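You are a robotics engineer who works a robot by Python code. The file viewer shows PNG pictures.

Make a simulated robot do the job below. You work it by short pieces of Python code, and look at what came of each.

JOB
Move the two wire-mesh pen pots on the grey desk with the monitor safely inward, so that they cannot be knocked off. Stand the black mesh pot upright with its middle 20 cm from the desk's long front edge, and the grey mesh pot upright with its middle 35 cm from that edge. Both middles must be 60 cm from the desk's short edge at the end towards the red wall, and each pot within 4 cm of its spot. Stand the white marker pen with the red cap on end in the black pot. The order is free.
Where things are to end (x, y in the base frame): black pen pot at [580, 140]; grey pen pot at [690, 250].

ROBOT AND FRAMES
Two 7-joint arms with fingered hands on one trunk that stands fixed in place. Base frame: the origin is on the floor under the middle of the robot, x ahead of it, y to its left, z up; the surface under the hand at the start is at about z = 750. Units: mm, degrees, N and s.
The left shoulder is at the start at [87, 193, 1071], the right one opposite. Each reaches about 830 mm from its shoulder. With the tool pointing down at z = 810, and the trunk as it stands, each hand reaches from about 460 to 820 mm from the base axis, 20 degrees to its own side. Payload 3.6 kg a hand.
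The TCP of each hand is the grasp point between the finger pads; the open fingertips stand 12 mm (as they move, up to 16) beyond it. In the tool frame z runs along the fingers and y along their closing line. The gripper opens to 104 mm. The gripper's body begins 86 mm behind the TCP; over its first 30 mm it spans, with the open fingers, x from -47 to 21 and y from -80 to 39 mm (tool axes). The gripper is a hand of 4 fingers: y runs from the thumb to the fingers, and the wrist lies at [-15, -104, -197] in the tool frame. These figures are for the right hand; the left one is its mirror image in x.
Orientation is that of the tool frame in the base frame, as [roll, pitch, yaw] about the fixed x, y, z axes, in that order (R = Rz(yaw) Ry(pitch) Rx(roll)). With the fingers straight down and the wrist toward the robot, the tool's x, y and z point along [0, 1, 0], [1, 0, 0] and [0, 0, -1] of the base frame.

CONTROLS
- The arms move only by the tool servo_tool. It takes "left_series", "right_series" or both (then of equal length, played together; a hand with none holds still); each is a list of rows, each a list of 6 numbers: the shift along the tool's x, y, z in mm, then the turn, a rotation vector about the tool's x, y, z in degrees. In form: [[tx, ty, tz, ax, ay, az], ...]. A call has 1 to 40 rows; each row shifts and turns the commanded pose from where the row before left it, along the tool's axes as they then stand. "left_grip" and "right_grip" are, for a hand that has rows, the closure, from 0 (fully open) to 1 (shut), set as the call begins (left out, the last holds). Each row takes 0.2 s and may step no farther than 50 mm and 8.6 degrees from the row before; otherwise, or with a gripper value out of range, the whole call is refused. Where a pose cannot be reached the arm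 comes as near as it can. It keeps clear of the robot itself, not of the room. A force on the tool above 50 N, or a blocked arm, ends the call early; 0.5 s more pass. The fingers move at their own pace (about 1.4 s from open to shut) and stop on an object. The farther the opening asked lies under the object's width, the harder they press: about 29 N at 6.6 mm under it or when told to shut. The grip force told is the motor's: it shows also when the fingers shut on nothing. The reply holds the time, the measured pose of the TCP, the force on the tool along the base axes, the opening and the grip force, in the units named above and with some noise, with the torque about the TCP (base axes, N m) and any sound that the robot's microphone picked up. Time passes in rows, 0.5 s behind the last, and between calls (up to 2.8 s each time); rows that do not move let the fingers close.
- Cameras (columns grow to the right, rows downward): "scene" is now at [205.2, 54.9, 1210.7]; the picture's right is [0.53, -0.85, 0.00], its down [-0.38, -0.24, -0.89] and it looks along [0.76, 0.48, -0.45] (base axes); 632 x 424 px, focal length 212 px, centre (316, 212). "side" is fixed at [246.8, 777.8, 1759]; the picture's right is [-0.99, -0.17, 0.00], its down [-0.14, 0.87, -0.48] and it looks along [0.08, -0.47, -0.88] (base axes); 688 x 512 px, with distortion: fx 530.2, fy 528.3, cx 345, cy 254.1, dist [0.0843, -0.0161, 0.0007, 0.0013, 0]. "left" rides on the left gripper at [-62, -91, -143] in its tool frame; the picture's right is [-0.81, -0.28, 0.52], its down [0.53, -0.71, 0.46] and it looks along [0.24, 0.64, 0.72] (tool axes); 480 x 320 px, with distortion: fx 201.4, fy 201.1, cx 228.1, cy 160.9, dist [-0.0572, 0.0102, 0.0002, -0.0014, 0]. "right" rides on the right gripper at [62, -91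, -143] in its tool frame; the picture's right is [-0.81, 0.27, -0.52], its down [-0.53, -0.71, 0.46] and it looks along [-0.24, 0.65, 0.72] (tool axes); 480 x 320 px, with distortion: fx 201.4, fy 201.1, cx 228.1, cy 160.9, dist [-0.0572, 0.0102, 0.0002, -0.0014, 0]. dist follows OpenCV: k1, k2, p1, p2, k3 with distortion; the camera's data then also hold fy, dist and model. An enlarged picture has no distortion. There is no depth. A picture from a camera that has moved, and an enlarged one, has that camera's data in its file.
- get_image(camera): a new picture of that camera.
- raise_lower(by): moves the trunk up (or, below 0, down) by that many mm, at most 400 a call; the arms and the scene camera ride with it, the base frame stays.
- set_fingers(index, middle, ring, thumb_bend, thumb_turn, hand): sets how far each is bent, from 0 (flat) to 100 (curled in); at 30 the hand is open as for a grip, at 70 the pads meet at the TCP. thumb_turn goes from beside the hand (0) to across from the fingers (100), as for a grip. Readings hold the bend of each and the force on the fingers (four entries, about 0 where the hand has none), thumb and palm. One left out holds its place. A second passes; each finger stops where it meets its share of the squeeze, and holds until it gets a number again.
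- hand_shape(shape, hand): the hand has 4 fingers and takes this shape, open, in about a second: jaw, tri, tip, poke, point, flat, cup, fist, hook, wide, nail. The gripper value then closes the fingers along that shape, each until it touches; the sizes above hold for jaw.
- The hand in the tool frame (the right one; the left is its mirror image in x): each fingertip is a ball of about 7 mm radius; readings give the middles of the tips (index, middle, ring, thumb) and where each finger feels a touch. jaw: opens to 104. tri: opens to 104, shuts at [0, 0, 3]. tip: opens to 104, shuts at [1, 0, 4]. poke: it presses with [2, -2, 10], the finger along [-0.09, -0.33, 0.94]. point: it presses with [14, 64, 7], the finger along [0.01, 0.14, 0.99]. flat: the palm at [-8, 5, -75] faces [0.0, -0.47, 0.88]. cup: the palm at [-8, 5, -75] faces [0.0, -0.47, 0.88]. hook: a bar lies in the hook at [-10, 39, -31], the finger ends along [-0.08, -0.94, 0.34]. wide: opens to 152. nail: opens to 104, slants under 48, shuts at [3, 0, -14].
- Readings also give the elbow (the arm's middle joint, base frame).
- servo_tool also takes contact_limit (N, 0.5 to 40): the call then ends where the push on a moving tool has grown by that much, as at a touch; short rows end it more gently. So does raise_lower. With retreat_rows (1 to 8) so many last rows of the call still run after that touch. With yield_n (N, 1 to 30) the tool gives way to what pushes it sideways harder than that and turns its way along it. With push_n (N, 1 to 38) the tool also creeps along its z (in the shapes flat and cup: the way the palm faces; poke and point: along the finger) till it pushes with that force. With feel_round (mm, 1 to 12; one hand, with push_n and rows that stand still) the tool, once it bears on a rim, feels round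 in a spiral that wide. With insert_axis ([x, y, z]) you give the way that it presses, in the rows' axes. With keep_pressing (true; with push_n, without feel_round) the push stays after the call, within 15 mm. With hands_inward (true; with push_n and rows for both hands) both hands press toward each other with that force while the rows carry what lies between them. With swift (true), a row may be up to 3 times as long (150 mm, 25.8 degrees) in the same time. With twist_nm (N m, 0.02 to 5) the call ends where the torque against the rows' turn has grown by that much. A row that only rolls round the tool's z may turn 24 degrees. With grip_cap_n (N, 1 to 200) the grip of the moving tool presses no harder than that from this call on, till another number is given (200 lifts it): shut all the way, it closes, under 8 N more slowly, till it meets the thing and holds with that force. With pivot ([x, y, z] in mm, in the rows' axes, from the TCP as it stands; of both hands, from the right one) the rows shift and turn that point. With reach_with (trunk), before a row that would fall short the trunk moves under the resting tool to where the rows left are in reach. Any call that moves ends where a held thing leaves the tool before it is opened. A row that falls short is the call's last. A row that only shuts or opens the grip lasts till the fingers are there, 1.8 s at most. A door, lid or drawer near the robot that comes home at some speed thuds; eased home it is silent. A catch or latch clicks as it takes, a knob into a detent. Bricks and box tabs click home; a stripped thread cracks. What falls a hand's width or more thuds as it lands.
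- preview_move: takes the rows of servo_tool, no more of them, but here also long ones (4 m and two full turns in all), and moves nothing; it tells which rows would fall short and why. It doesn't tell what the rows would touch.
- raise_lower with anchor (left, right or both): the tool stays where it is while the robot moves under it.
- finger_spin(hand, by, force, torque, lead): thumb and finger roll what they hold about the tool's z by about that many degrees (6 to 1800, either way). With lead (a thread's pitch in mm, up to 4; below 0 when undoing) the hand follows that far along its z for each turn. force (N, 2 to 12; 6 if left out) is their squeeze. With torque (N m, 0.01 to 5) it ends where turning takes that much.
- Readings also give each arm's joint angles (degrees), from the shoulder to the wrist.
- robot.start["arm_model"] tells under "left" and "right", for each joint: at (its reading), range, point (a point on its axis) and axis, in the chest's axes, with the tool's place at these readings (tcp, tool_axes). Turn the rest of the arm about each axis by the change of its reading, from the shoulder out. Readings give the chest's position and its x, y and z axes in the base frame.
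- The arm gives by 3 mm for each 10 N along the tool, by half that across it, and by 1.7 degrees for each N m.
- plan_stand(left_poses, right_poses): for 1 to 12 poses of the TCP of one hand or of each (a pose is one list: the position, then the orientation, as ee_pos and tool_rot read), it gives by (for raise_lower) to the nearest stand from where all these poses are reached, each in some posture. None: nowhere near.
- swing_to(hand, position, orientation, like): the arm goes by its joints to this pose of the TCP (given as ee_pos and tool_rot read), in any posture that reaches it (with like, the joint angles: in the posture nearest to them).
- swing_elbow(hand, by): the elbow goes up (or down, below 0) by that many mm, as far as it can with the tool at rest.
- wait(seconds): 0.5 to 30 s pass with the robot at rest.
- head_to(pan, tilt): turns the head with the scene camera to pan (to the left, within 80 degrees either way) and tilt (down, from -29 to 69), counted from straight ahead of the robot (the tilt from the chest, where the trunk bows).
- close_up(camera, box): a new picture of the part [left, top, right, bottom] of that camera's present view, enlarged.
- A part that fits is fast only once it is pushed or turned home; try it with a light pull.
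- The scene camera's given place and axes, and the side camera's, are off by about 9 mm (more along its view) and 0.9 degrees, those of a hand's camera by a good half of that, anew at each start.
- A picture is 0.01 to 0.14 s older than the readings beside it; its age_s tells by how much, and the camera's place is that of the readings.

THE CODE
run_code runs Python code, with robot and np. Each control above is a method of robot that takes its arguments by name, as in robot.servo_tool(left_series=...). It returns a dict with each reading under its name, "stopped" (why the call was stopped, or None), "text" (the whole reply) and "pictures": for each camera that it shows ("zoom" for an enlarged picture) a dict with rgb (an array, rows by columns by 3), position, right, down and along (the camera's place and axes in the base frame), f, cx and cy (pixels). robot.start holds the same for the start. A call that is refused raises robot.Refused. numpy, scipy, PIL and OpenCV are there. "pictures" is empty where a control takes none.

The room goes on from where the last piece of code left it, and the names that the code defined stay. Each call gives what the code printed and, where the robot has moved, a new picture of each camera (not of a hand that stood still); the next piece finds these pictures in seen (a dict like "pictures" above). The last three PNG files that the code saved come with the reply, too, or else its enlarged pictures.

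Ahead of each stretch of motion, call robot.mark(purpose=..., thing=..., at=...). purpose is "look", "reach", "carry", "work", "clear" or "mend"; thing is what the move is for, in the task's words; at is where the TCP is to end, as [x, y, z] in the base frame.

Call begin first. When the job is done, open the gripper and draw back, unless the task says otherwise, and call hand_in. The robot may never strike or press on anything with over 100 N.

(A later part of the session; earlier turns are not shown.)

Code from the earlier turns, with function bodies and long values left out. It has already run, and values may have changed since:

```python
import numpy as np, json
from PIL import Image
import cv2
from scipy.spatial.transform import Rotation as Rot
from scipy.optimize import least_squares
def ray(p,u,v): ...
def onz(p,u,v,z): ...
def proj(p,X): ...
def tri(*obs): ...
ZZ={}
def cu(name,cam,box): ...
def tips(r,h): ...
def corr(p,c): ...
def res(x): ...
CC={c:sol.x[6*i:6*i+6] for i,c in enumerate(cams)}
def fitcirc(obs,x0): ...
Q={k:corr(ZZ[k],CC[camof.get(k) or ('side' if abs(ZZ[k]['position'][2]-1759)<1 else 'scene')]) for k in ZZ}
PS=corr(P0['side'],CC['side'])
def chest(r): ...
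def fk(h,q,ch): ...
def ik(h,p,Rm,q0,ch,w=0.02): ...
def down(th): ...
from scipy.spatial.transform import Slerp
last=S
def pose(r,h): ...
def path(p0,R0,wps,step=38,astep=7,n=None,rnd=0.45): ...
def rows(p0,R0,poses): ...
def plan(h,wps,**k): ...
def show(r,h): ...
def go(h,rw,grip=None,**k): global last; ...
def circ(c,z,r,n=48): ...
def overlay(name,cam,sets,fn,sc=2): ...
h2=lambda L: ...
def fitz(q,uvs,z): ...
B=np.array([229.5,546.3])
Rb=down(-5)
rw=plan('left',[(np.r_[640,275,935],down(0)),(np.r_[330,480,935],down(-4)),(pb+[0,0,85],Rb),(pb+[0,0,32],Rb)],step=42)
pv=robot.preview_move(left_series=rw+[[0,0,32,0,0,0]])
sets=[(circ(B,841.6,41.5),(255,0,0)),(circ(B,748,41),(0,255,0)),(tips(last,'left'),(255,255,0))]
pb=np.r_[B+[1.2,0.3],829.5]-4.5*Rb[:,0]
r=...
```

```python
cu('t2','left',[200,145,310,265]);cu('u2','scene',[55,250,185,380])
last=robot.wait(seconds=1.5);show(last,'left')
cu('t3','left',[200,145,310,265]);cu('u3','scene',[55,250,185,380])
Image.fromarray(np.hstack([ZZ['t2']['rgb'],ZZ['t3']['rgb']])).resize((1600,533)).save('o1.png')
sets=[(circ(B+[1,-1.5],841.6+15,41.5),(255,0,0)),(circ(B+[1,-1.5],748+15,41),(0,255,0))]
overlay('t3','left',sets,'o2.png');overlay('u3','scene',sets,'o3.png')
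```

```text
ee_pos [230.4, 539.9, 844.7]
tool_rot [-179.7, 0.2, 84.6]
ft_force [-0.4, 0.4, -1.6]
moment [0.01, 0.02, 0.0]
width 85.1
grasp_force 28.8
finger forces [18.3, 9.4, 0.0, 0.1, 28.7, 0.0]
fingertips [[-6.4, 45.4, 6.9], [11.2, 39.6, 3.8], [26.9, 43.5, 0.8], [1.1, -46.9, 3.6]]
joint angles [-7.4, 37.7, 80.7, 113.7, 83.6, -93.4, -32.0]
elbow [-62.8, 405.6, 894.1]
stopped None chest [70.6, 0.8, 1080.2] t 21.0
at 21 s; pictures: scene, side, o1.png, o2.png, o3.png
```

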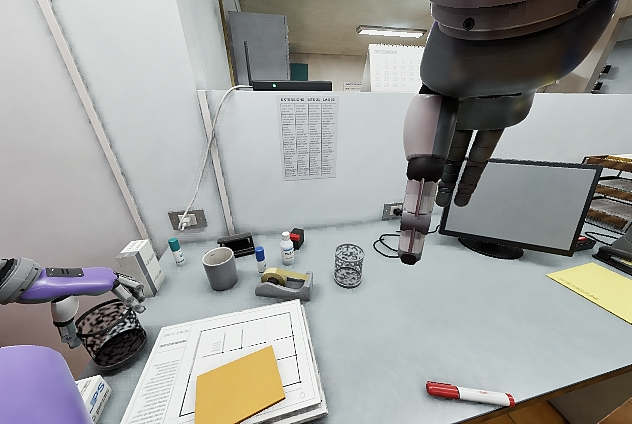

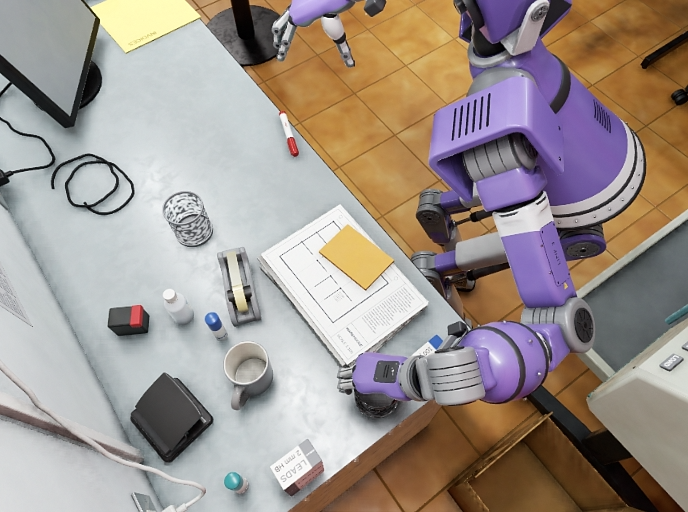

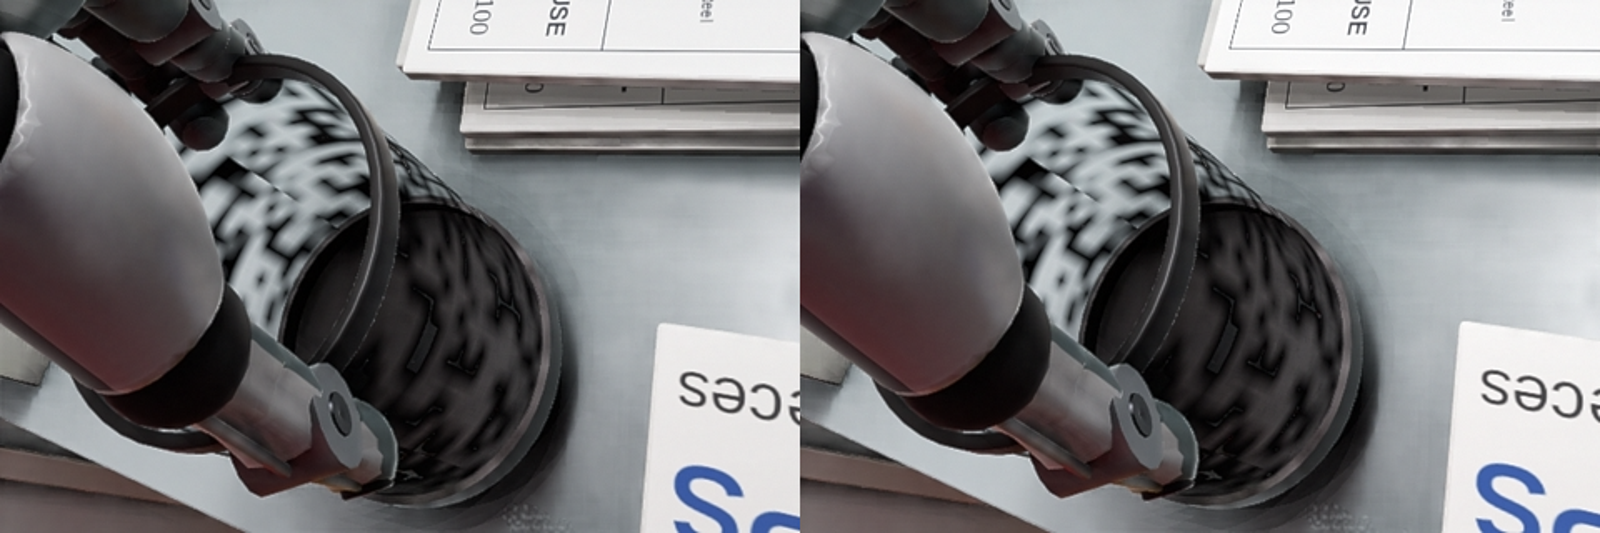

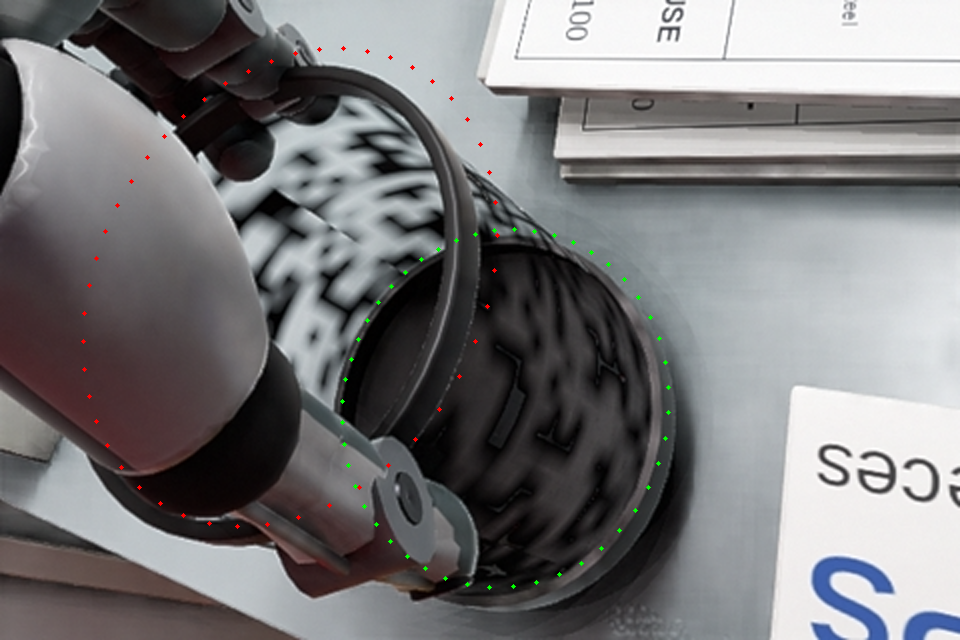

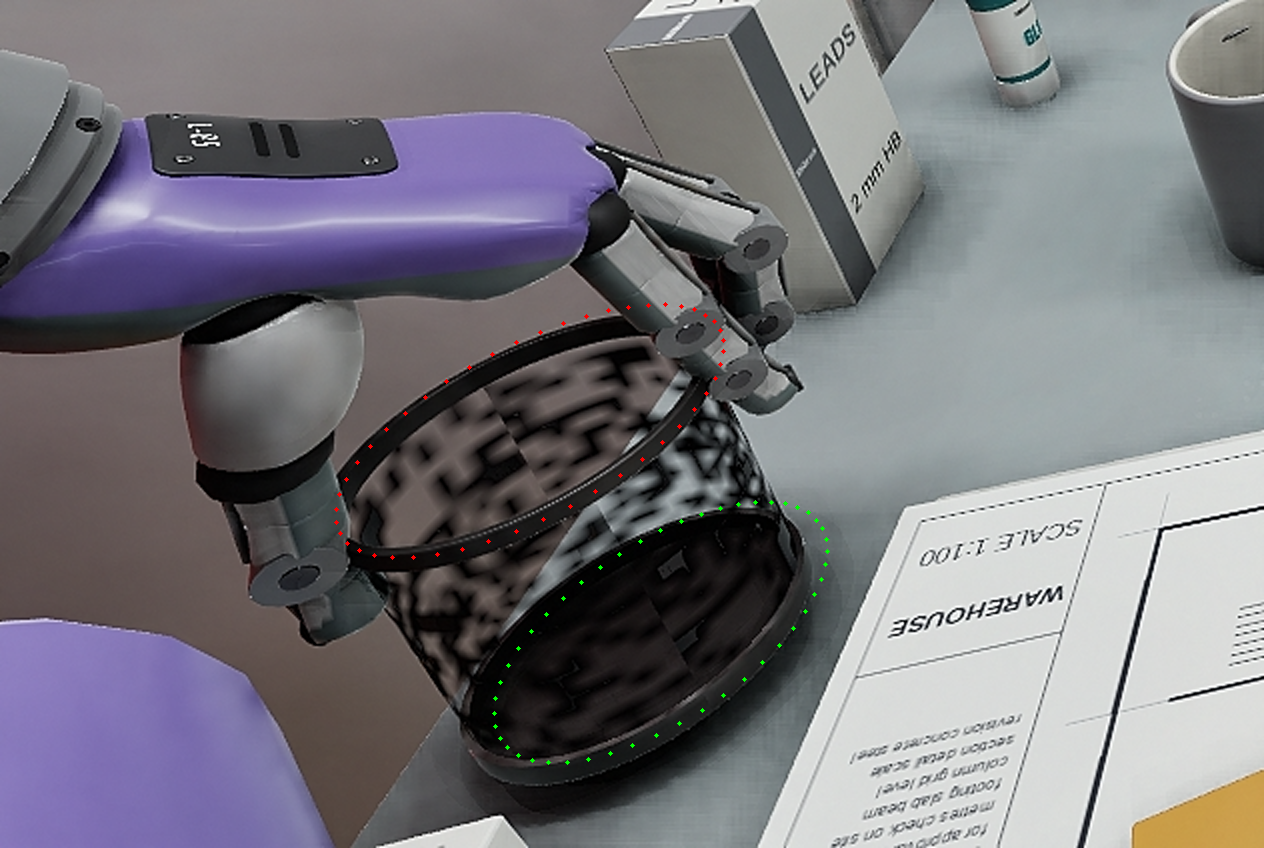

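```python
ga,gb=[cv2.cvtColor(ZZ[k]['rgb'],cv2.COLOR_RGB2GRAY).astype(np.float32) for k in('t2','t3')]
print('pot shift px',cv2.phaseCorrelate(ga[40:130,130:220].copy(),gb[40:130,130:220].copy()))
p0,R0=pose(last,'left')
off=R0.T@(np.r_[B+[-3,-1.5],p0[2]]-p0);print('pot in tool',off)
Rd=down(-25);pd=np.r_[579,138,832]-Rd@off
poses=path(p0,R0,[(np.r_[p0[0]-1,p0[1]+1,878],R0),(np.r_[p0[0]+6,p0[1]-6,899],R0),(np.r_[300,455,899],down(-9)),(np.r_[480,240,897],down(-21)),(pd+[0,0,52],Rd),(pd+[0,0,14],Rd)],step=29)
for p,_ in poses[:8]+poses[-8:]:print(p)
rw=rows(p0,R0,poses)
pv=robot.preview_move(left_series=rw);print(len(rw),pv['text'])
if 'every row is in reach' in pv['text']:
    robot.mark(purpose='carry',thing='black mesh pen pot',at=[float(x) for x in pd])
    r=go('left',rw);show(r,'left')
    cu('t4','left',[200,145,310,265]);cu('u4','scene',[300,210,440,350])
```

```text
pot shift px ((0.08412400489816463, 0.2928809506609866), 1.0246881442599827)
pot in tool [ 4.5 -4.3  0. ]
[230.2 540.1 851.3]
[229.7 540.6 869. ]
[235.8 534.3 894.9]
[252.4 514.1 899. ]
[270.4 491.7 899. ]
[288.6 469.3 899. ]
[306.8 447.1 898.9]
[325.2 424.9 898.7]
[492.6 227.2 894.7]
[511.9 206.  892.8]
[531.5 185.  890.4]
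[551.1 164.  887.9]
[570.7 143.1 885.3]
[580.9 132.2 870.2]
[581.  132.1 852.7]
[581.  132.1 846. ]
24 every row is in reach
left fingertips at the last pose, as now bent (base frame): [[621.0, 110.0, 840.0], [623.0, 128.0, 843.0], [633.0, 141.0, 847.0], [540.0, 154.0, 843.0]]
ee_pos [582.3, 135.1, 847.0]
tool_rot [180.0, 0.2, 65.2]
ft_force [-0.1, 1.1, -1.5]
moment [-0.01, -0.03, 0.05]
width 85.2
grasp_force 28.9
finger forces [16.9, 9.3, 0.1, 0.1, 26.8, 0.0]
fingertips [[-4.8, 44.7, 6.5], [11.2, 39.6, 3.8], [26.9, 43.5, 0.8], [0.1, -45.6, 3.6]]
joint angles [-27.8, 138.3, 47.9, 106.0, 74.5, -33.7, 49.5]
elbow [315.2, 383.8, 1166.6]
stopped None chest [69.3, -0.1, 1078.0] t 26.1
at 26 s; pictures: scene, left, side, 059_zoom.png, 060_zoom.png
```

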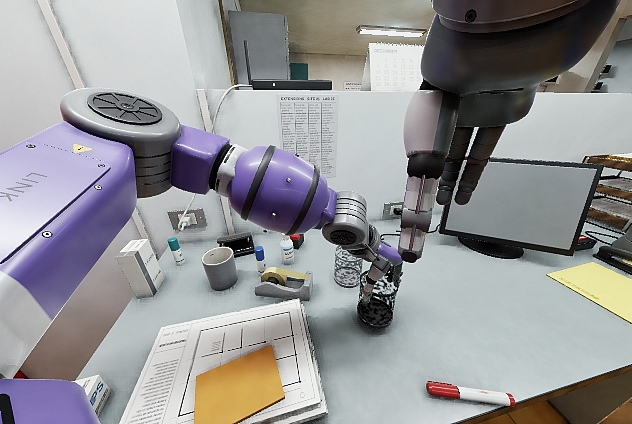

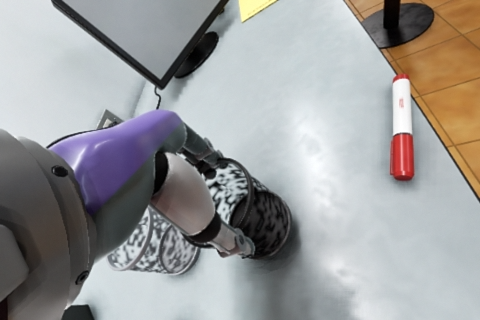

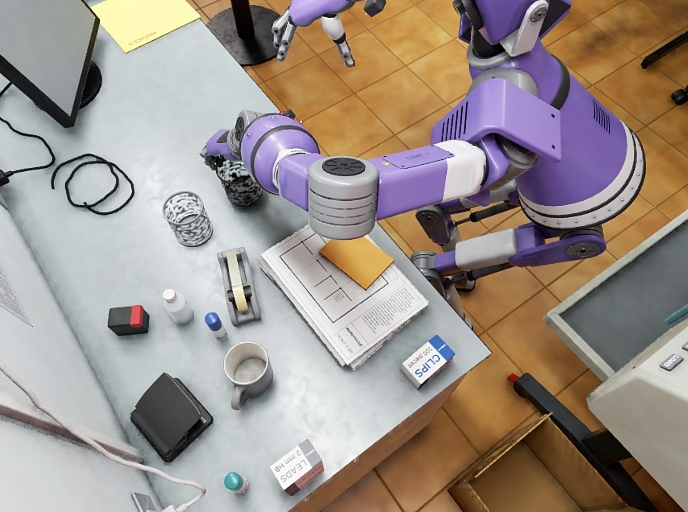

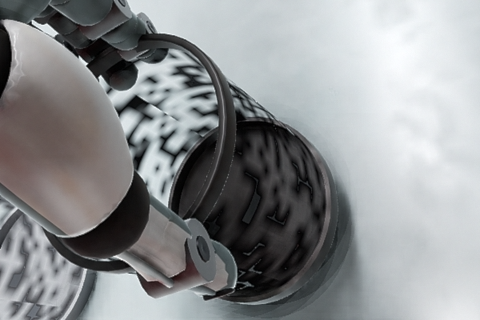

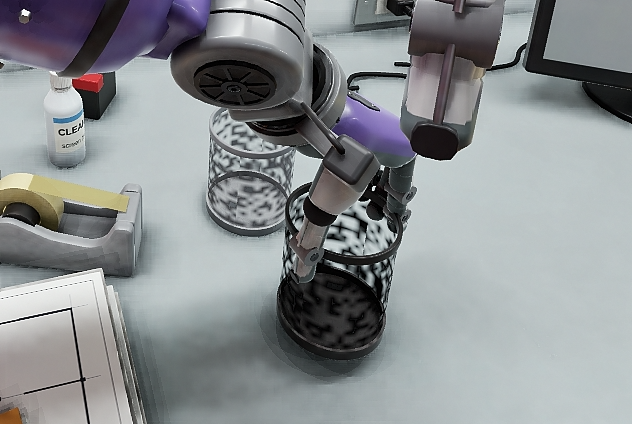

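```python
r=go('left',[[0,0,4,0,0,0]]*2+[[0,0,3,0,0,0]]*5,contact_limit=3);show(r,'left')
cu('t5','left',[200,145,310,265]);cu('m0','left',[340,55,470,200])
```

```text
ee_pos [583.7, 132.9, 833.5]
tool_rot [179.9, 0.0, 65.2]
ft_force [0.4, -0.1, 0.0]
moment [0.0, -0.08, -0.02]
width 84.8
grasp_force 29.1
finger forces [16.3, 9.1, 0.1, 0.1, 25.8, 0.0]
fingertips [[-5.3, 45.4, 7.0], [11.5, 39.9, 4.6], [26.9, 43.5, 0.8], [0.1, -45.6, 3.6]]
joint angles [-29.5, 138.5, 47.5, 105.9, 71.2, -32.8, 51.9]
elbow [318.6, 383.9, 1157.3]
stopped stopped in row 6 (left hand): the force on the tool changed by as much as was asked; the commanded pose now lies on the row's line, as far along as the tool got chest [69.0, -0.2, 1078.0] t 27.9
at 28 s; pictures: scene, left, side, 063_zoom.png, 064_zoom.png
```

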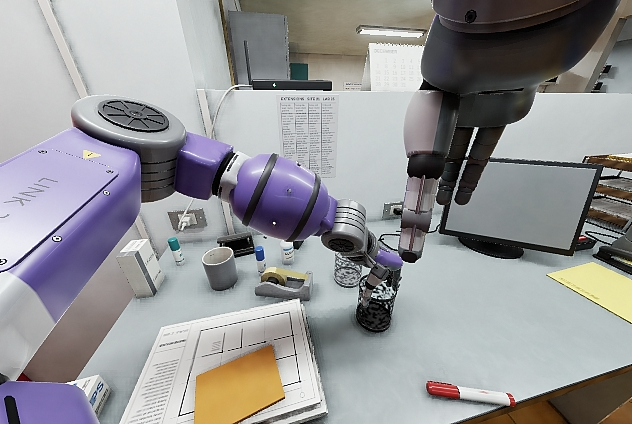

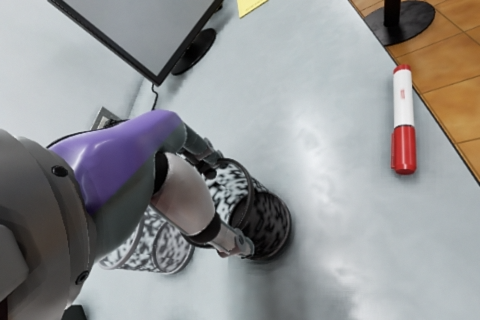

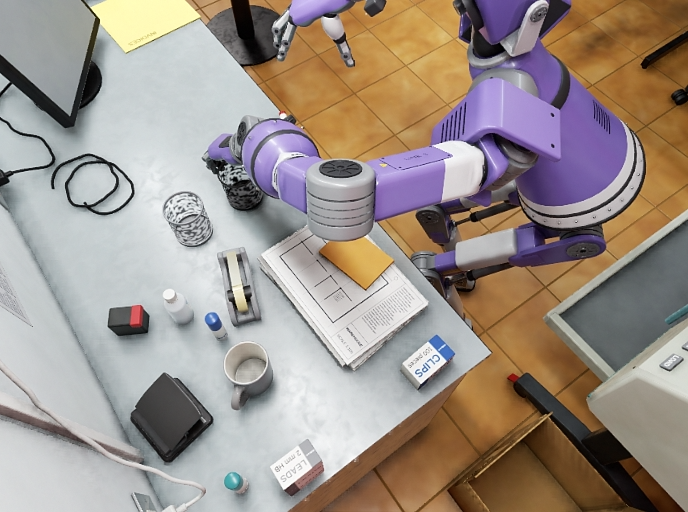

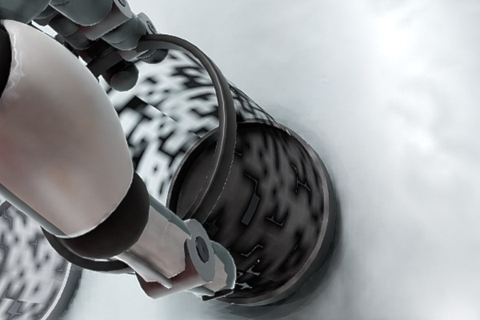

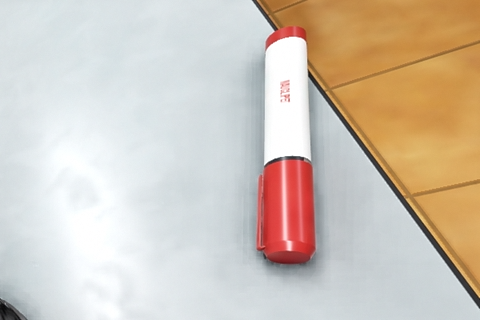

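```python
park=np.array([430,400,990.])
robot.mark(purpose='clear',thing='black mesh pen pot',at=[float(x) for x in park])
r=go('left',[[0]*6]*2,grip=0.0);show(r,'left')
if r['left_width']>99 and max(r['left_finger forces'])<0.8:
    p0,R0=pose(last,'left')
    rw=plan('left',[(p0+[0,0,30]-2*R0[:,1],R0),(p0+[-5,10,90],R0),(park,down(-8))],step=38)
    pv=robot.preview_move(left_series=rw);print(len(rw),pv['text'])
    if 'every row is in reach' in pv['text']:
        r=go('left',rw);show(r,'left')
```

```text
ee_pos [583.6, 133.0, 833.2]
tool_rot [180.0, 0.1, 65.2]
ft_force [0.0, 0.5, 0.0]
moment [0.01, 0.03, -0.02]
width 96.0
grasp_force 0.1
finger forces [0.1, 0.1, 0.0, 0.1, 0.0, 0.1]
fingertips [[-5.5, 58.1, 2.8], [11.7, 59.7, 4.6], [28.0, 60.2, -0.1], [0.1, -59.9, 1.2]]
joint angles [-29.5, 138.5, 47.5, 105.8, 71.5, -32.8, 51.7]
elbow [318.6, 383.9, 1157.3]
stopped None chest [69.1, -0.1, 1078.0] t 29.4
at 30 s; pictures: scene, left, side
```

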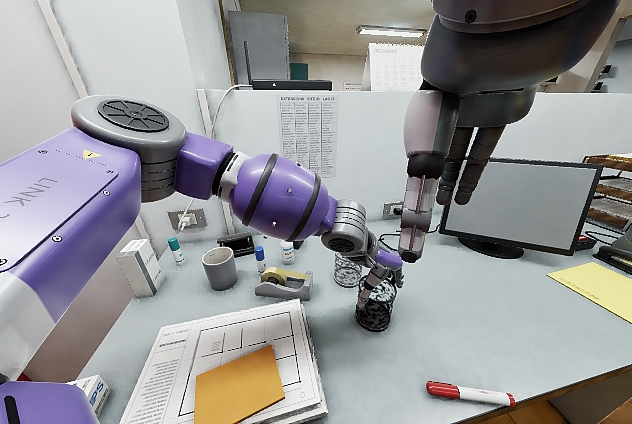

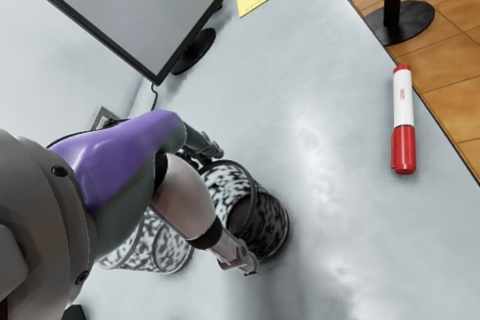

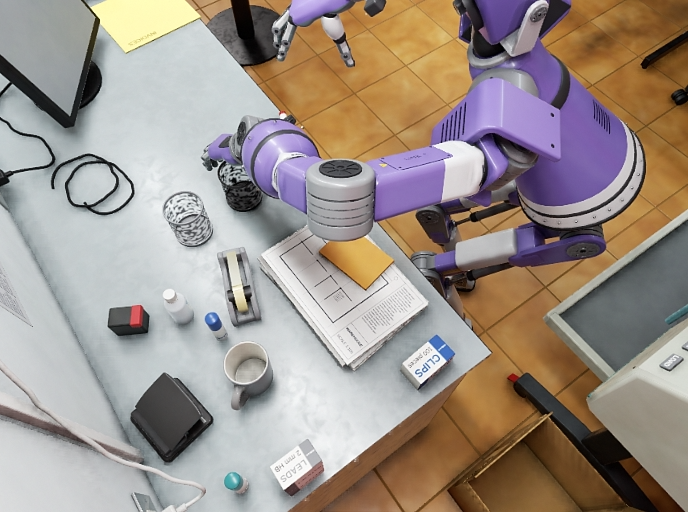

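```python
park=np.array([390,440,990.])
p0,R0=pose(last,'left')
rw=plan('left',[(p0+[0,0,30]-1.5*R0[:,1],R0),(p0+[-5,10,90],R0),(park,down(-8))],step=38)
pv=robot.preview_move(left_series=rw);print(len(rw),pv['text'])
if 'every row is in reach' in pv['text']:
    robot.mark(purpose='clear',thing='black mesh pen pot',at=[float(x) for x in park])
    r=go('left',rw);show(r,'left')
    cu('c1','side',[195,140,285,225]);cu('c2','scene',[330,255,420,345]);cu('c3','side',[255,100,325,170])
    Bd=np.array([581,139.])
    sets=[(circ(Bd,842.5,41.5),(255,0,0)),(circ(Bd,748,41),(0,255,0))]
    overlay('c1','side',sets,'o1.png',1);overlay('c2','scene',sets,'o2.png',1);overlay('c3','side',[],'o3.png',1)
```

```text
15 every row is in reach
left fingertips at the last pose, as now bent (base frame): [[445.0, 427.0, 987.0], [448.0, 444.0, 986.0], [452.0, 461.0, 990.0], [329.0, 450.0, 989.0]]
ee_pos [388.8, 440.4, 990.8]
tool_rot [179.9, -0.2, 82.0]
ft_force [-0.8, 0.5, -0.4]
moment [-0.02, 0.0, -0.01]
width 95.9
grasp_force 0.0
finger forces [0.0, 0.1, 0.1, 0.0, 0.1, 0.0]
fingertips [[-6.0, 56.3, 2.8], [11.7, 59.7, 4.6], [28.0, 60.2, -0.1], [0.1, -59.9, 1.2]]
joint angles [7.7, 72.5, 65.4, 117.5, 88.1, -93.3, 5.3]
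elbow [67.3, 498.6, 997.2]
stopped None chest [71.4, -0.4, 1078.0] t 35.2
at 36 s; pictures: scene, left, side, o1.png, o2.png, o3.png
```

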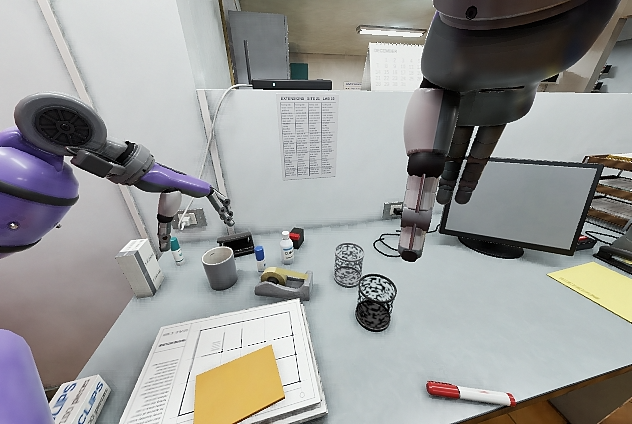

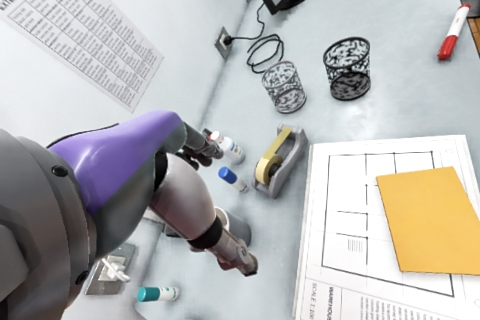

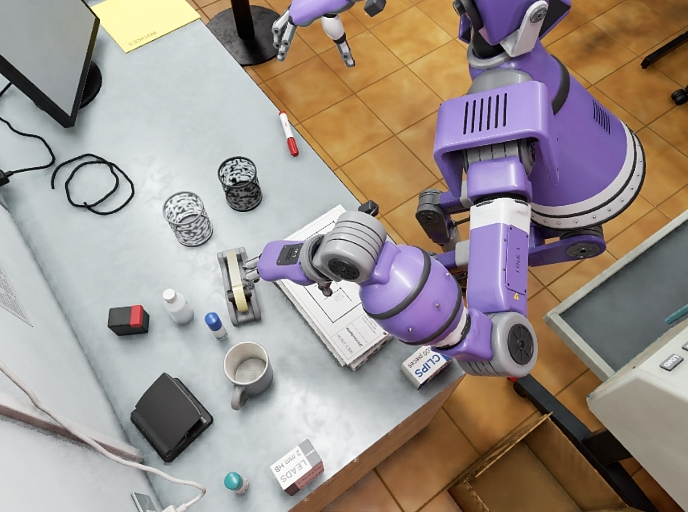

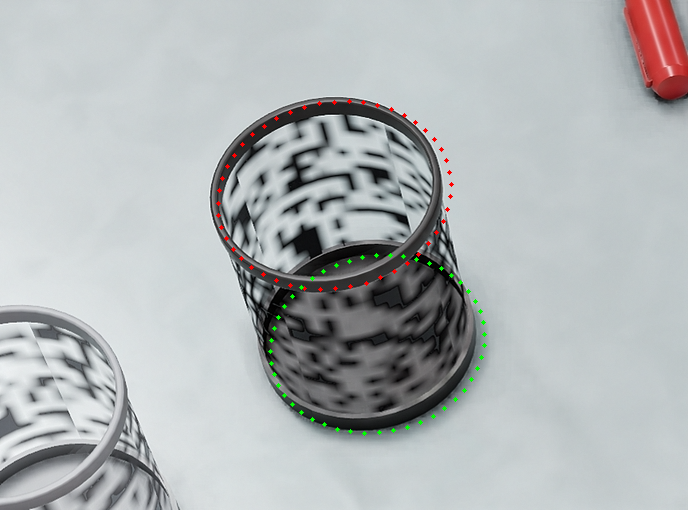

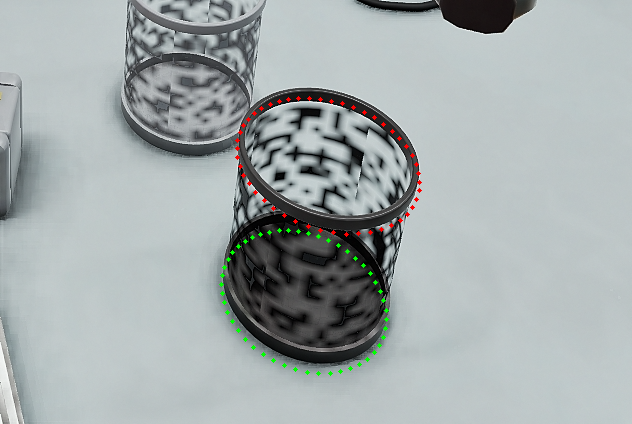

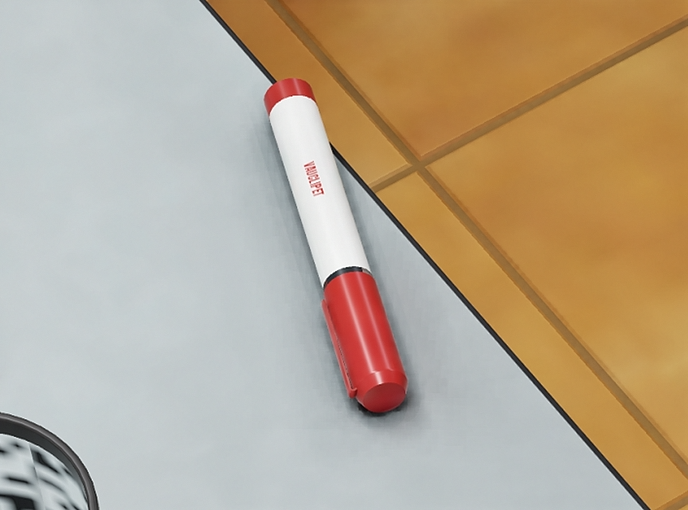

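```python
Q['m0']=corr(ZZ['m0'],CC['left'])
fb=fitcirc([(Q['c1'],[(211,200),(340,97),(443,185),(315,292),(245,127),(405,260)]),(Q['c2'],[(238,135),(310,88),(419,172),(340,229)])],[580,140,842,41]);print('black',fb)
print('tip',tri((Q['c3'],383,398),(Q['m0'],288,256),(Q['Z3'],124,266)),tri((Q['c3'],383,398),(Q['m0'],288,256)))
def plane(q,a,b):
    o,d1=ray(q,*a);_,d2=ray(q,*b);n=np.cross(d1,d2);return n/np.linalg.norm(n),o
sil=[(Q['c3'],(269,118),(320,280),0),(Q['c3'],(317,105),(368,264),0),(Q['m0'],(266,55),(264.5,160),0),(Q['m0'],(307,50),(310,158),0),(Q['Z3'],(275,259),(468,286),0),(Q['Z3'],(275,314),(485,342),0),
     (Q['c3'],(373,280),(406,374),1),(Q['m0'],(312,168),(315.5,245),1),(Q['Z3'],(140,295),(255,312),1)]
def rr(x):
    A=np.array([x[0],0,x[1]]);Bb=np.array([x[2],-115,x[3]]);r=[]
    for q,a,b,k in sil:
        n,o=plane(q,a,b)
        for X in (A*.7+Bb*.3 if k==0 else A,Bb if k==0 else A*.7+Bb*.3): r.append(abs(n@(X-o))-x[4+k])
    return r
s=least_squares(rr,[495,757,550,757,8.3,9.3]);print(s.x,s.fun)
A=np.array([s.x[0],0,s.x[1]]);Bb=np.array([s.x[2],-115,s.x[3]]);m=(A-Bb)/np.linalg.norm(A-Bb);print(m*100,np.degrees(np.arctan2(m[1],m[0])))
def along(q,u,v):
    o,d=ray(q,u,v);t=np.linalg.lstsq(np.c_[m,-d],o-A,rcond=None)[0];return t[0]
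print('tip',along(Q['c3'],383,398),along(Q['m0'],288,256),along(Q['Z3'],124,266))
print('band',along(Q['c3'],347,283),along(Q['m0'],288,168),along(Q['Z3'],255,285))
print('end',along(Q['c3'],288,97),along(Q['m0'],286,42),along(Q['Z3'],503,318))
print('clip',tri((Q['c3'],352,392),(Q['m0'],259,247),(Q['Z3'],124,235)))
```

```text
black (array([583.3, 140.1, 844.1,  42.5]), np.float64(1.6513233101385865))
tip (array([491.6,   7.2, 755.8]), [0.9, 2.1, 1.3]) (array([489.7,  14. , 765.7]), [0.4, 0.4])
[495.1 756.6 550.6 757.2   8.3   8.7] [-0.5 -0.4  0.6  0.6  0.6  0.4 -0.8 -0.4  0.1 -0.3  0.3 -0.3  1.   0.2 -0.5 -0.7 -0.2  0. ]
[-43.5  90.   -0.5] 115.77728273181744
tip 7.605923156623809 10.587814703818143 6.833022653807712
band -42.271766349882554 -36.548502327765114 -41.6367311054673
end -126.85561596387008 -120.50853825592155 -129.9341454002852
clip (array([501.5,   9.1, 758.6]), [1.2, 2.4, 1.3])
at 36 s; pictures: none, as the robot has not moved
```

```python
m[2]=0;m/=np.linalg.norm(m);up=np.array([0,0,1.]);al=np.radians(10)
def frame(x,z): return np.c_[x,np.cross(z,x),z]
Rm1=frame(m*np.cos(al)-up*np.sin(al),-up*np.cos(al)-m*np.sin(al))
pm=A-10*m;pm[2]=761.5
BP=np.array([583.3,139.8])
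def upr(psi):
    h=np.array([np.cos(np.radians(psi)),np.sin(np.radians(psi)),0]);return frame(up*np.cos(al)+h*np.sin(al),h*np.cos(al)-up*np.sin(al))
CH=chest(last);qR=np.array(last['right_joint angles'])
p0,R0=pose(last,'right')
app=path(p0,R0,[(pm+[-4,6,140],Rm1),(pm+[0,0,40],Rm1)],step=40)
rwA=rows(p0,R0,app)
pv=robot.preview_move(right_series=rwA+rows(*app[-1],[(pm,Rm1)]));print(len(rwA),pv['text'])
for psi in (70,90,110):
    Ru=upr(psi);Rh=Slerp([0,1],Rot.from_matrix([Rm1,Ru]))(0.55).as_matrix()
    seq=[(pm+[0,0,140],Rm1),(pm,Rm1),(pm+[0,0,60],Rm1),(np.r_[525,40,945],Rh),(np.r_[BP,990],Ru),(np.r_[BP,869],Ru)]
    pv=robot.preview_move(right_series=rows(p0,R0,seq));print(psi,pv['text'])
    q=qR
    for p,Rm in app+path(*app[-1],seq[1:]):
        q,e,er=ik('right',p,Rm,q,CH,w=0.05)
    print(q,e,er,fk('right',q,CH)[2][[3,5]])
```

```text
11 every row is in reach
right fingertips at the last pose, as now bent (base frame): [[550.0, 21.0, 757.0], [558.0, 6.0, 759.0], [565.0, -8.0, 766.0], [447.0, -35.0, 759.0]]
70 right hand would fall short: row 5, 6 (row 5: joint 5 at its end (1 is at the shoulder); short by 39.0 mm and 14.0 degrees; another posture of the arm reaches the last pose; with reach_with the robot looks for a place from which the rows are in reach)
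right fingertips at the last pose, as now bent (base frame): [[640.0, 124.0, 874.0], [640.0, 122.0, 857.0], [637.0, 115.0, 841.0], [529.0, 162.0, 868.0]]
[  42.1  -22.   -15.4  103.2 -163.    40.1 -130. ] 0.8503222216720725 0.9350941887175569 [[154.  -69.  786.6]
 [419.9 -12.3 885.9]]
90 every row is in reach
right fingertips at the last pose, as now bent (base frame): [[642.0, 144.0, 874.0], [643.0, 142.0, 857.0], [643.0, 135.0, 841.0], [525.0, 142.0, 868.0]]
[  78.7   22.3  -60.7   94.5 -147.9   17.6  -79.6] 0.0012385517872959167 0.0008267957558177855 [[ 306.2 -288.   862.9]
 [ 478.8  -57.   888.6]]
110 every row is in reach
right fingertips at the last pose, as now bent (base frame): [[637.0, 164.0, 874.0], [638.0, 162.0, 857.0], [641.0, 156.0, 841.0], [527.0, 121.0, 868.0]]
[  81.7   16.4  -52.2   75.6  -71.4   34.  -160.1] 0.003035717253093173 0.00238578448218052 [[ 324.8 -258.9  872.4]
 [ 552.5  -80.9  888.6]]
at 43 s; pictures: scene, side
```

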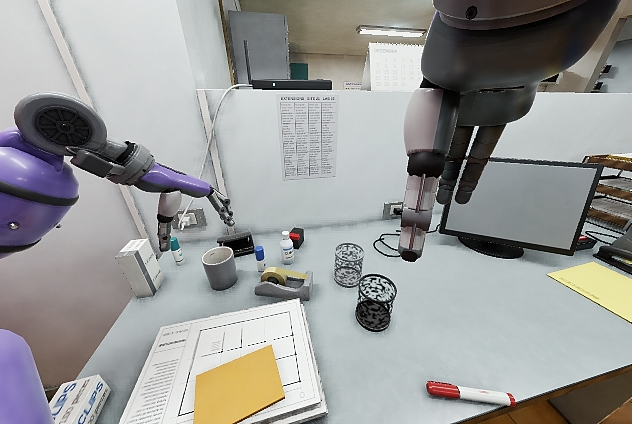

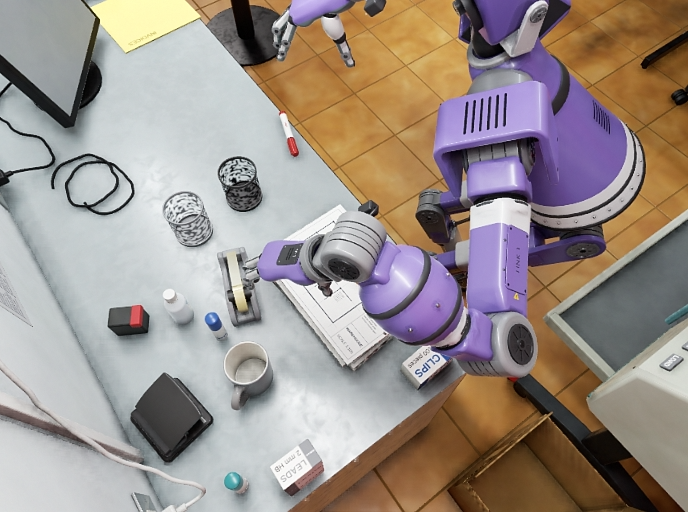

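```python
robot.mark(purpose='reach',thing='white marker pen with the red cap',at=[float(x) for x in pm])
last=robot.hand_shape(shape='tri',hand='right');print(last['right_fingertips'],last['right_bend'])
rw=plan('right',[(pm+[-4,6,140],Rm1),(pm+[0,0,32],Rm1)],step=40)
r=go('right',rw,grip=0.55);show(r,'right');print(r['right_bend']);print(tips(r,'right'))
cu('r2','right',[130,110,330,270]);cu('s7','scene',[385,300,545,424]);cu('d7','side',[240,70,350,180])
axis=np.array([A+t*m for t in np.linspace(-127,8,16)])
sets=[(axis,(0,0,255)),(tips(last,'right'),(255,255,0))]
overlay('r2','right',sets,'o1.png');overlay('s7','scene',sets,'o2.png');overlay('d7','side',sets,'o3.png',1)
```

```text
[[7.4, 57.4, 3.8], [-9.1, 59.0, 4.3], [-25.1, -6.6, -51.7], [-0.3, -59.4, 2.3]] [31.0, 30.0, 93.0, 30.0, 97.0]
ee_pos [500.6, -9.9, 793.7]
tool_rot [-180.0, 9.8, 115.9]
ft_force [0.1, -0.3, 0.3]
moment [0.01, 0.0, 0.01]
width 46.5
grasp_force 0.1
finger forces [0.0, 0.0, 0.0, 0.1, 0.1, 0.0]
fingertips [[8.9, 30.9, 3.7], [-9.1, 30.8, 3.1], [-25.2, -7.0, -54.2], [0.2, -31.3, 2.7]]
joint angles [119.2, 29.8, -99.3, 118.8, -138.1, 75.6, -111.2]
elbow [373.5, -324.3, 1036.0]
stopped None chest [70.9, -0.4, 1078.9] t 47.0
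[51.0, 52.0, 95.0, 52.0, 100.0]
[[524.8  10.9 788.5]
 [532.5  -5.  792.2]
 [501.1 -27.  851.4]
 [472.6 -23.8 791. ]]
at 48 s; pictures: scene, right, side, o1.png, o2.png, o3.png
```

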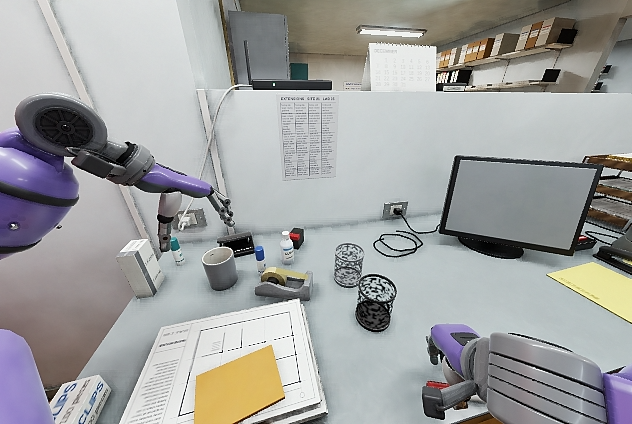

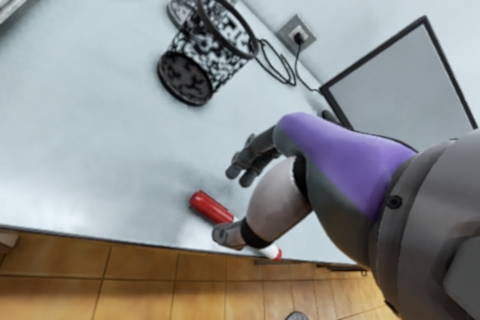

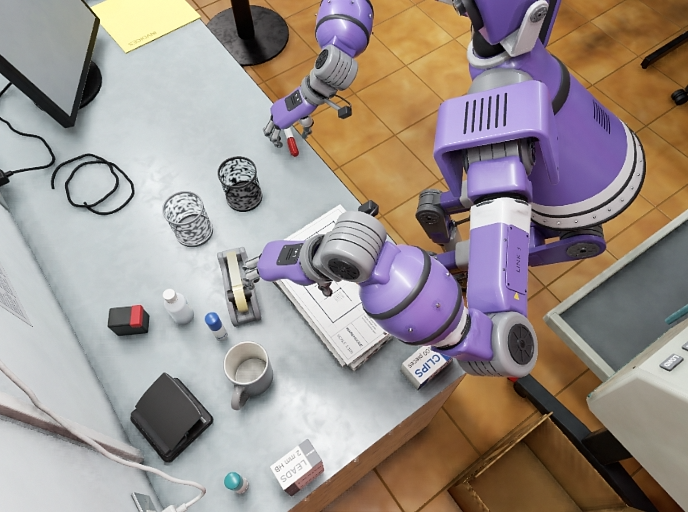

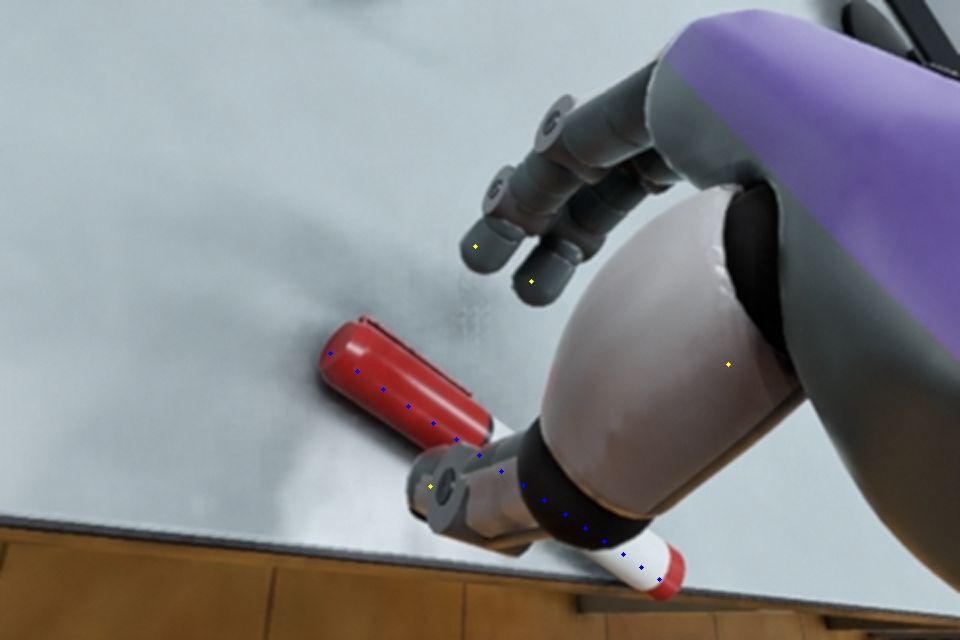

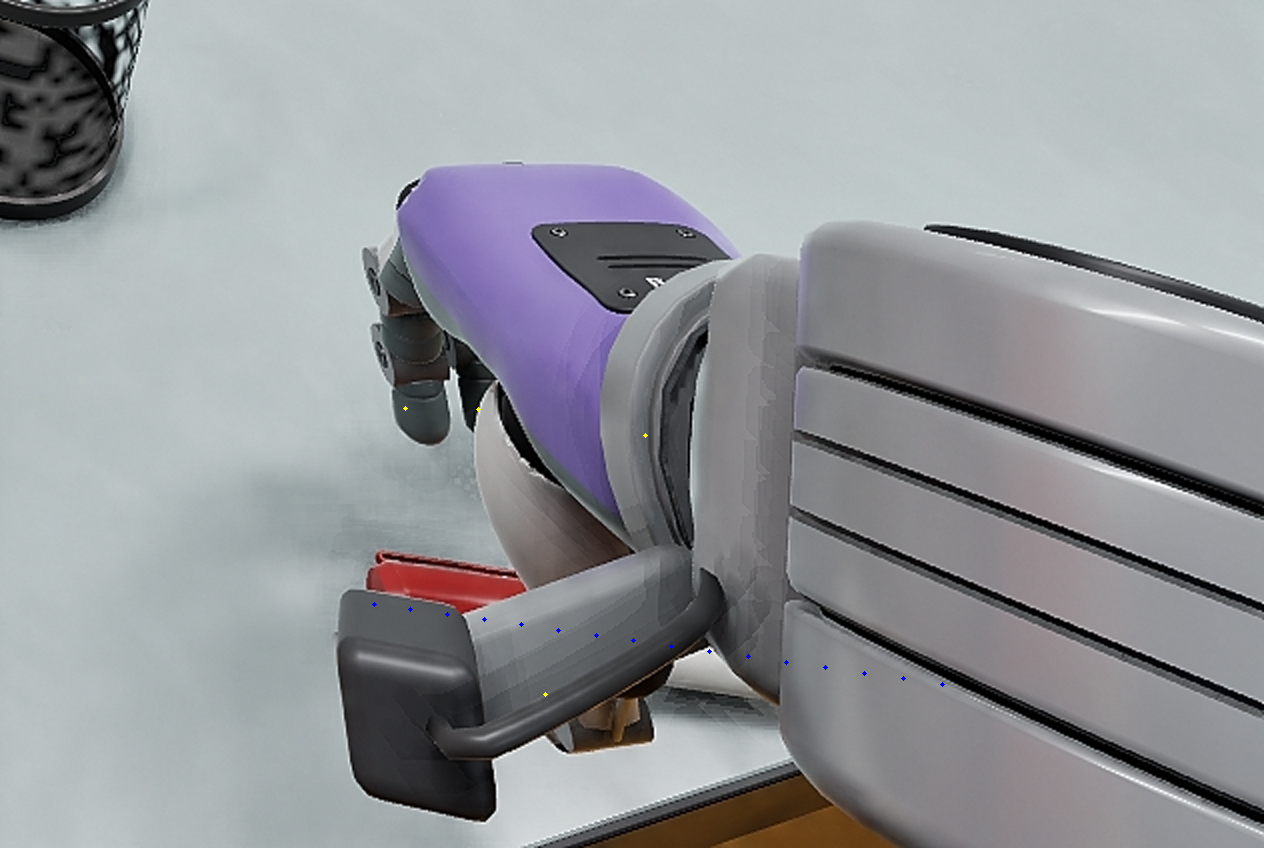

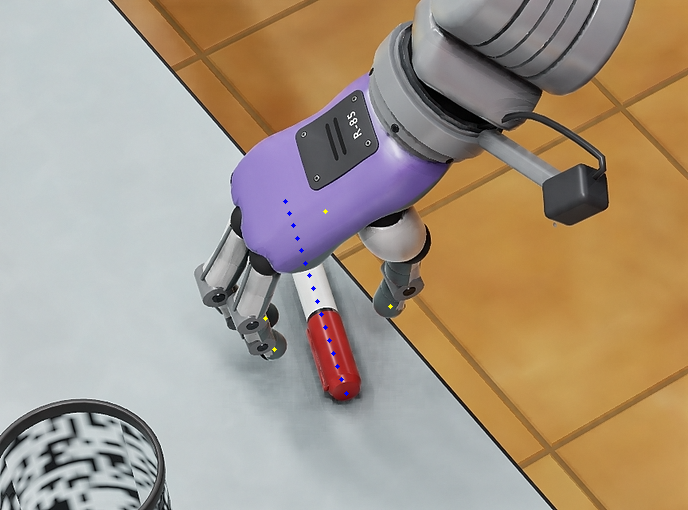

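```python
p0,R0=pose(last,'right')
tg=pm+0.8*Rm1[:,1];tg[2]=759.0
d=(tg-p0)/7
rw=[[float(x) for x in R0.T@d]+[0,0,0]]*7+[[float(x) for x in R0.T@np.array([0,0,1.0])]+[0,0,0]]
r=go('right',rw,contact_limit=2.5,retreat_rows=1);show(r,'right');print(tips(r,'right'))
if r['right_ee_pos'][2]<765:
    r=go('right',[[0]*6]*3,grip=1.0);show(r,'right');print(tips(r,'right'))
cu('r3','right',[150,140,310,290]);cu('d8','side',[255,90,335,170])
```

```text
ee_pos [501.1, -8.1, 764.9]
tool_rot [-180.0, 9.8, 115.8]
ft_force [0.5, -0.1, 0.4]
moment [0.03, -0.05, 0.02]
width 46.8
grasp_force 0.2
finger forces [1.0, 0.0, 0.1, 0.0, 0.1, 0.0]
fingertips [[8.9, 30.9, 3.7], [-9.1, 30.8, 3.1], [-25.2, -7.0, -54.2], [0.2, -31.3, 2.7]]
joint angles [115.8, 29.1, -101.4, 116.9, -142.7, 73.8, -110.0]
elbow [369.5, -319.7, 1017.2]
stopped stopped in row 8 (right hand): the force on the tool changed by as much as was asked; the commanded pose now lies on the row's line, as far along as the tool got chest [70.8, -0.4, 1078.9] t 52.2
[[525.4  12.7 759.7]
 [533.   -3.2 763.4]
 [501.6 -25.2 822.6]
 [473.  -22.  762.2]]
ee_pos [501.0, -8.1, 764.6]
tool_rot [-179.9, 9.8, 115.8]
ft_force [0.4, 0.8, -0.4]
moment [0.01, -0.01, 0.0]
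width 8.8
grasp_force 29.4
finger forces [13.2, 14.4, 0.0, 0.1, 27.1, 0.0]
fingertips [[10.8, 8.9, 3.4], [-3.9, 12.7, 3.0], [-24.9, -7.0, -60.9], [-0.2, -15.3, 2.6]]
joint angles [115.8, 29.0, -101.4, 116.9, -142.6, 73.8, -110.1]
elbow [369.5, -319.7, 1017.2]
stopped None chest [71.0, -0.4, 1078.9] t 54.5
[[504.6   4.8 759.4]
 [514.3  -6.5 762.3]
 [501.  -23.9 828.9]
 [487.5 -15.3 762.1]]
at 55 s; pictures: scene, right, side, 087_zoom.png, 088_zoom.png
```

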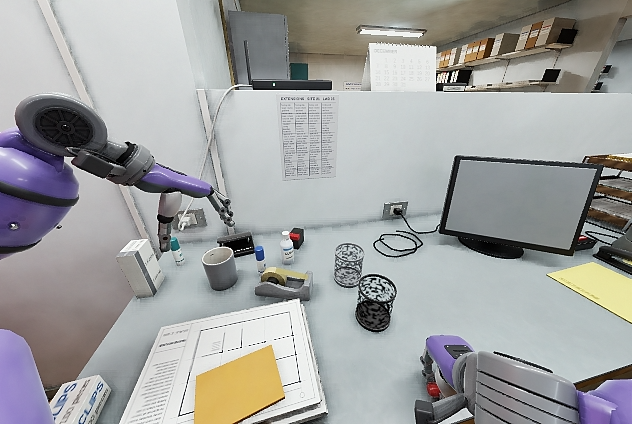

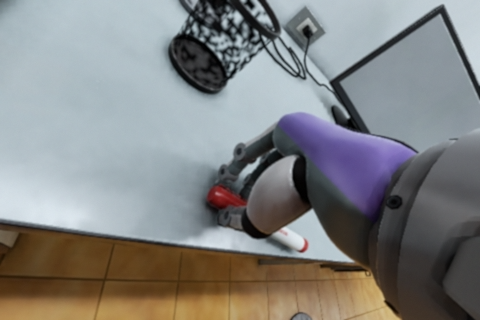

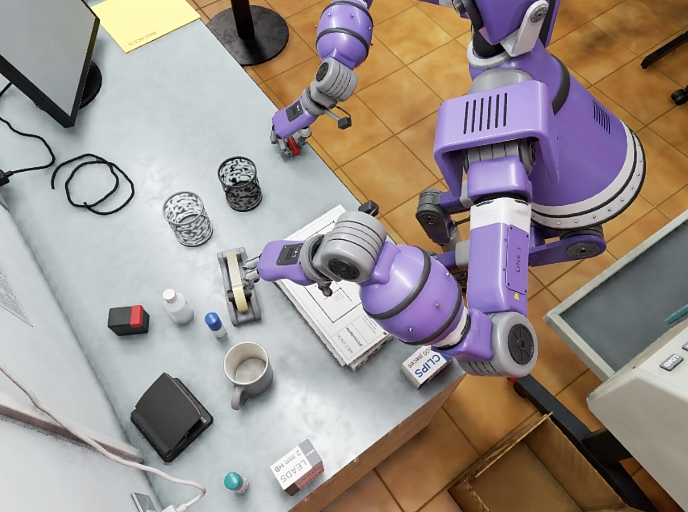

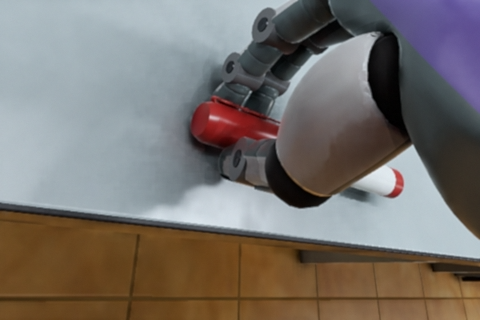

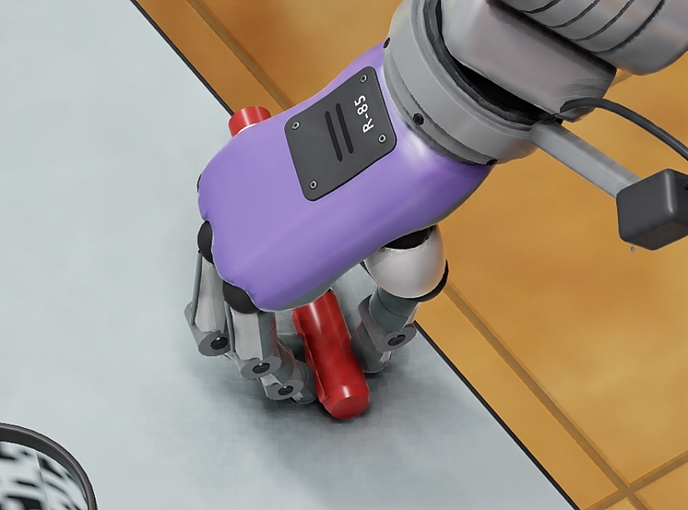

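```python
Q['r3']=corr(ZZ['r3'],CC['right']);Q['d8']=corr(ZZ['d8'],CC['side'])
p0,R0=pose(last,'right')
T1=tri((Q['r3'],199,122),(Q['d8'],349,404));T2=tri((Q['r3'],396,182),(Q['d8'],249,119))
print(T1,T2,np.linalg.norm(T1[0]-T2[0]));print(R0.T@(T1[0]-p0),R0.T@(T2[0]-p0))
# same for the picture before the grip, as a check of the bias
print(tri((Q['r2'],337/2,349/2),(Q['d7'],344,391)),A+8*m)
cu('r4','right',[190,165,270,245]);cu('s8','scene',[400,345,480,424]);cu('d9','side',[270,125,315,170])
```

```text
(array([491.8,  -0.2, 751.2]), [0.9, 0.9]) (array([546.2, -85. , 792.4]), [8.5, 8.5]) 108.74612713142812
[13.2 -4.8 11.3] [-92.3   7.2 -12.2]
(array([492.5,   7.1, 757.9]), [0.6, 0.6]) [491.6   7.2 756.6]
at 58 s; pictures: 090_zoom.png, 091_zoom.png, 092_zoom.png
```

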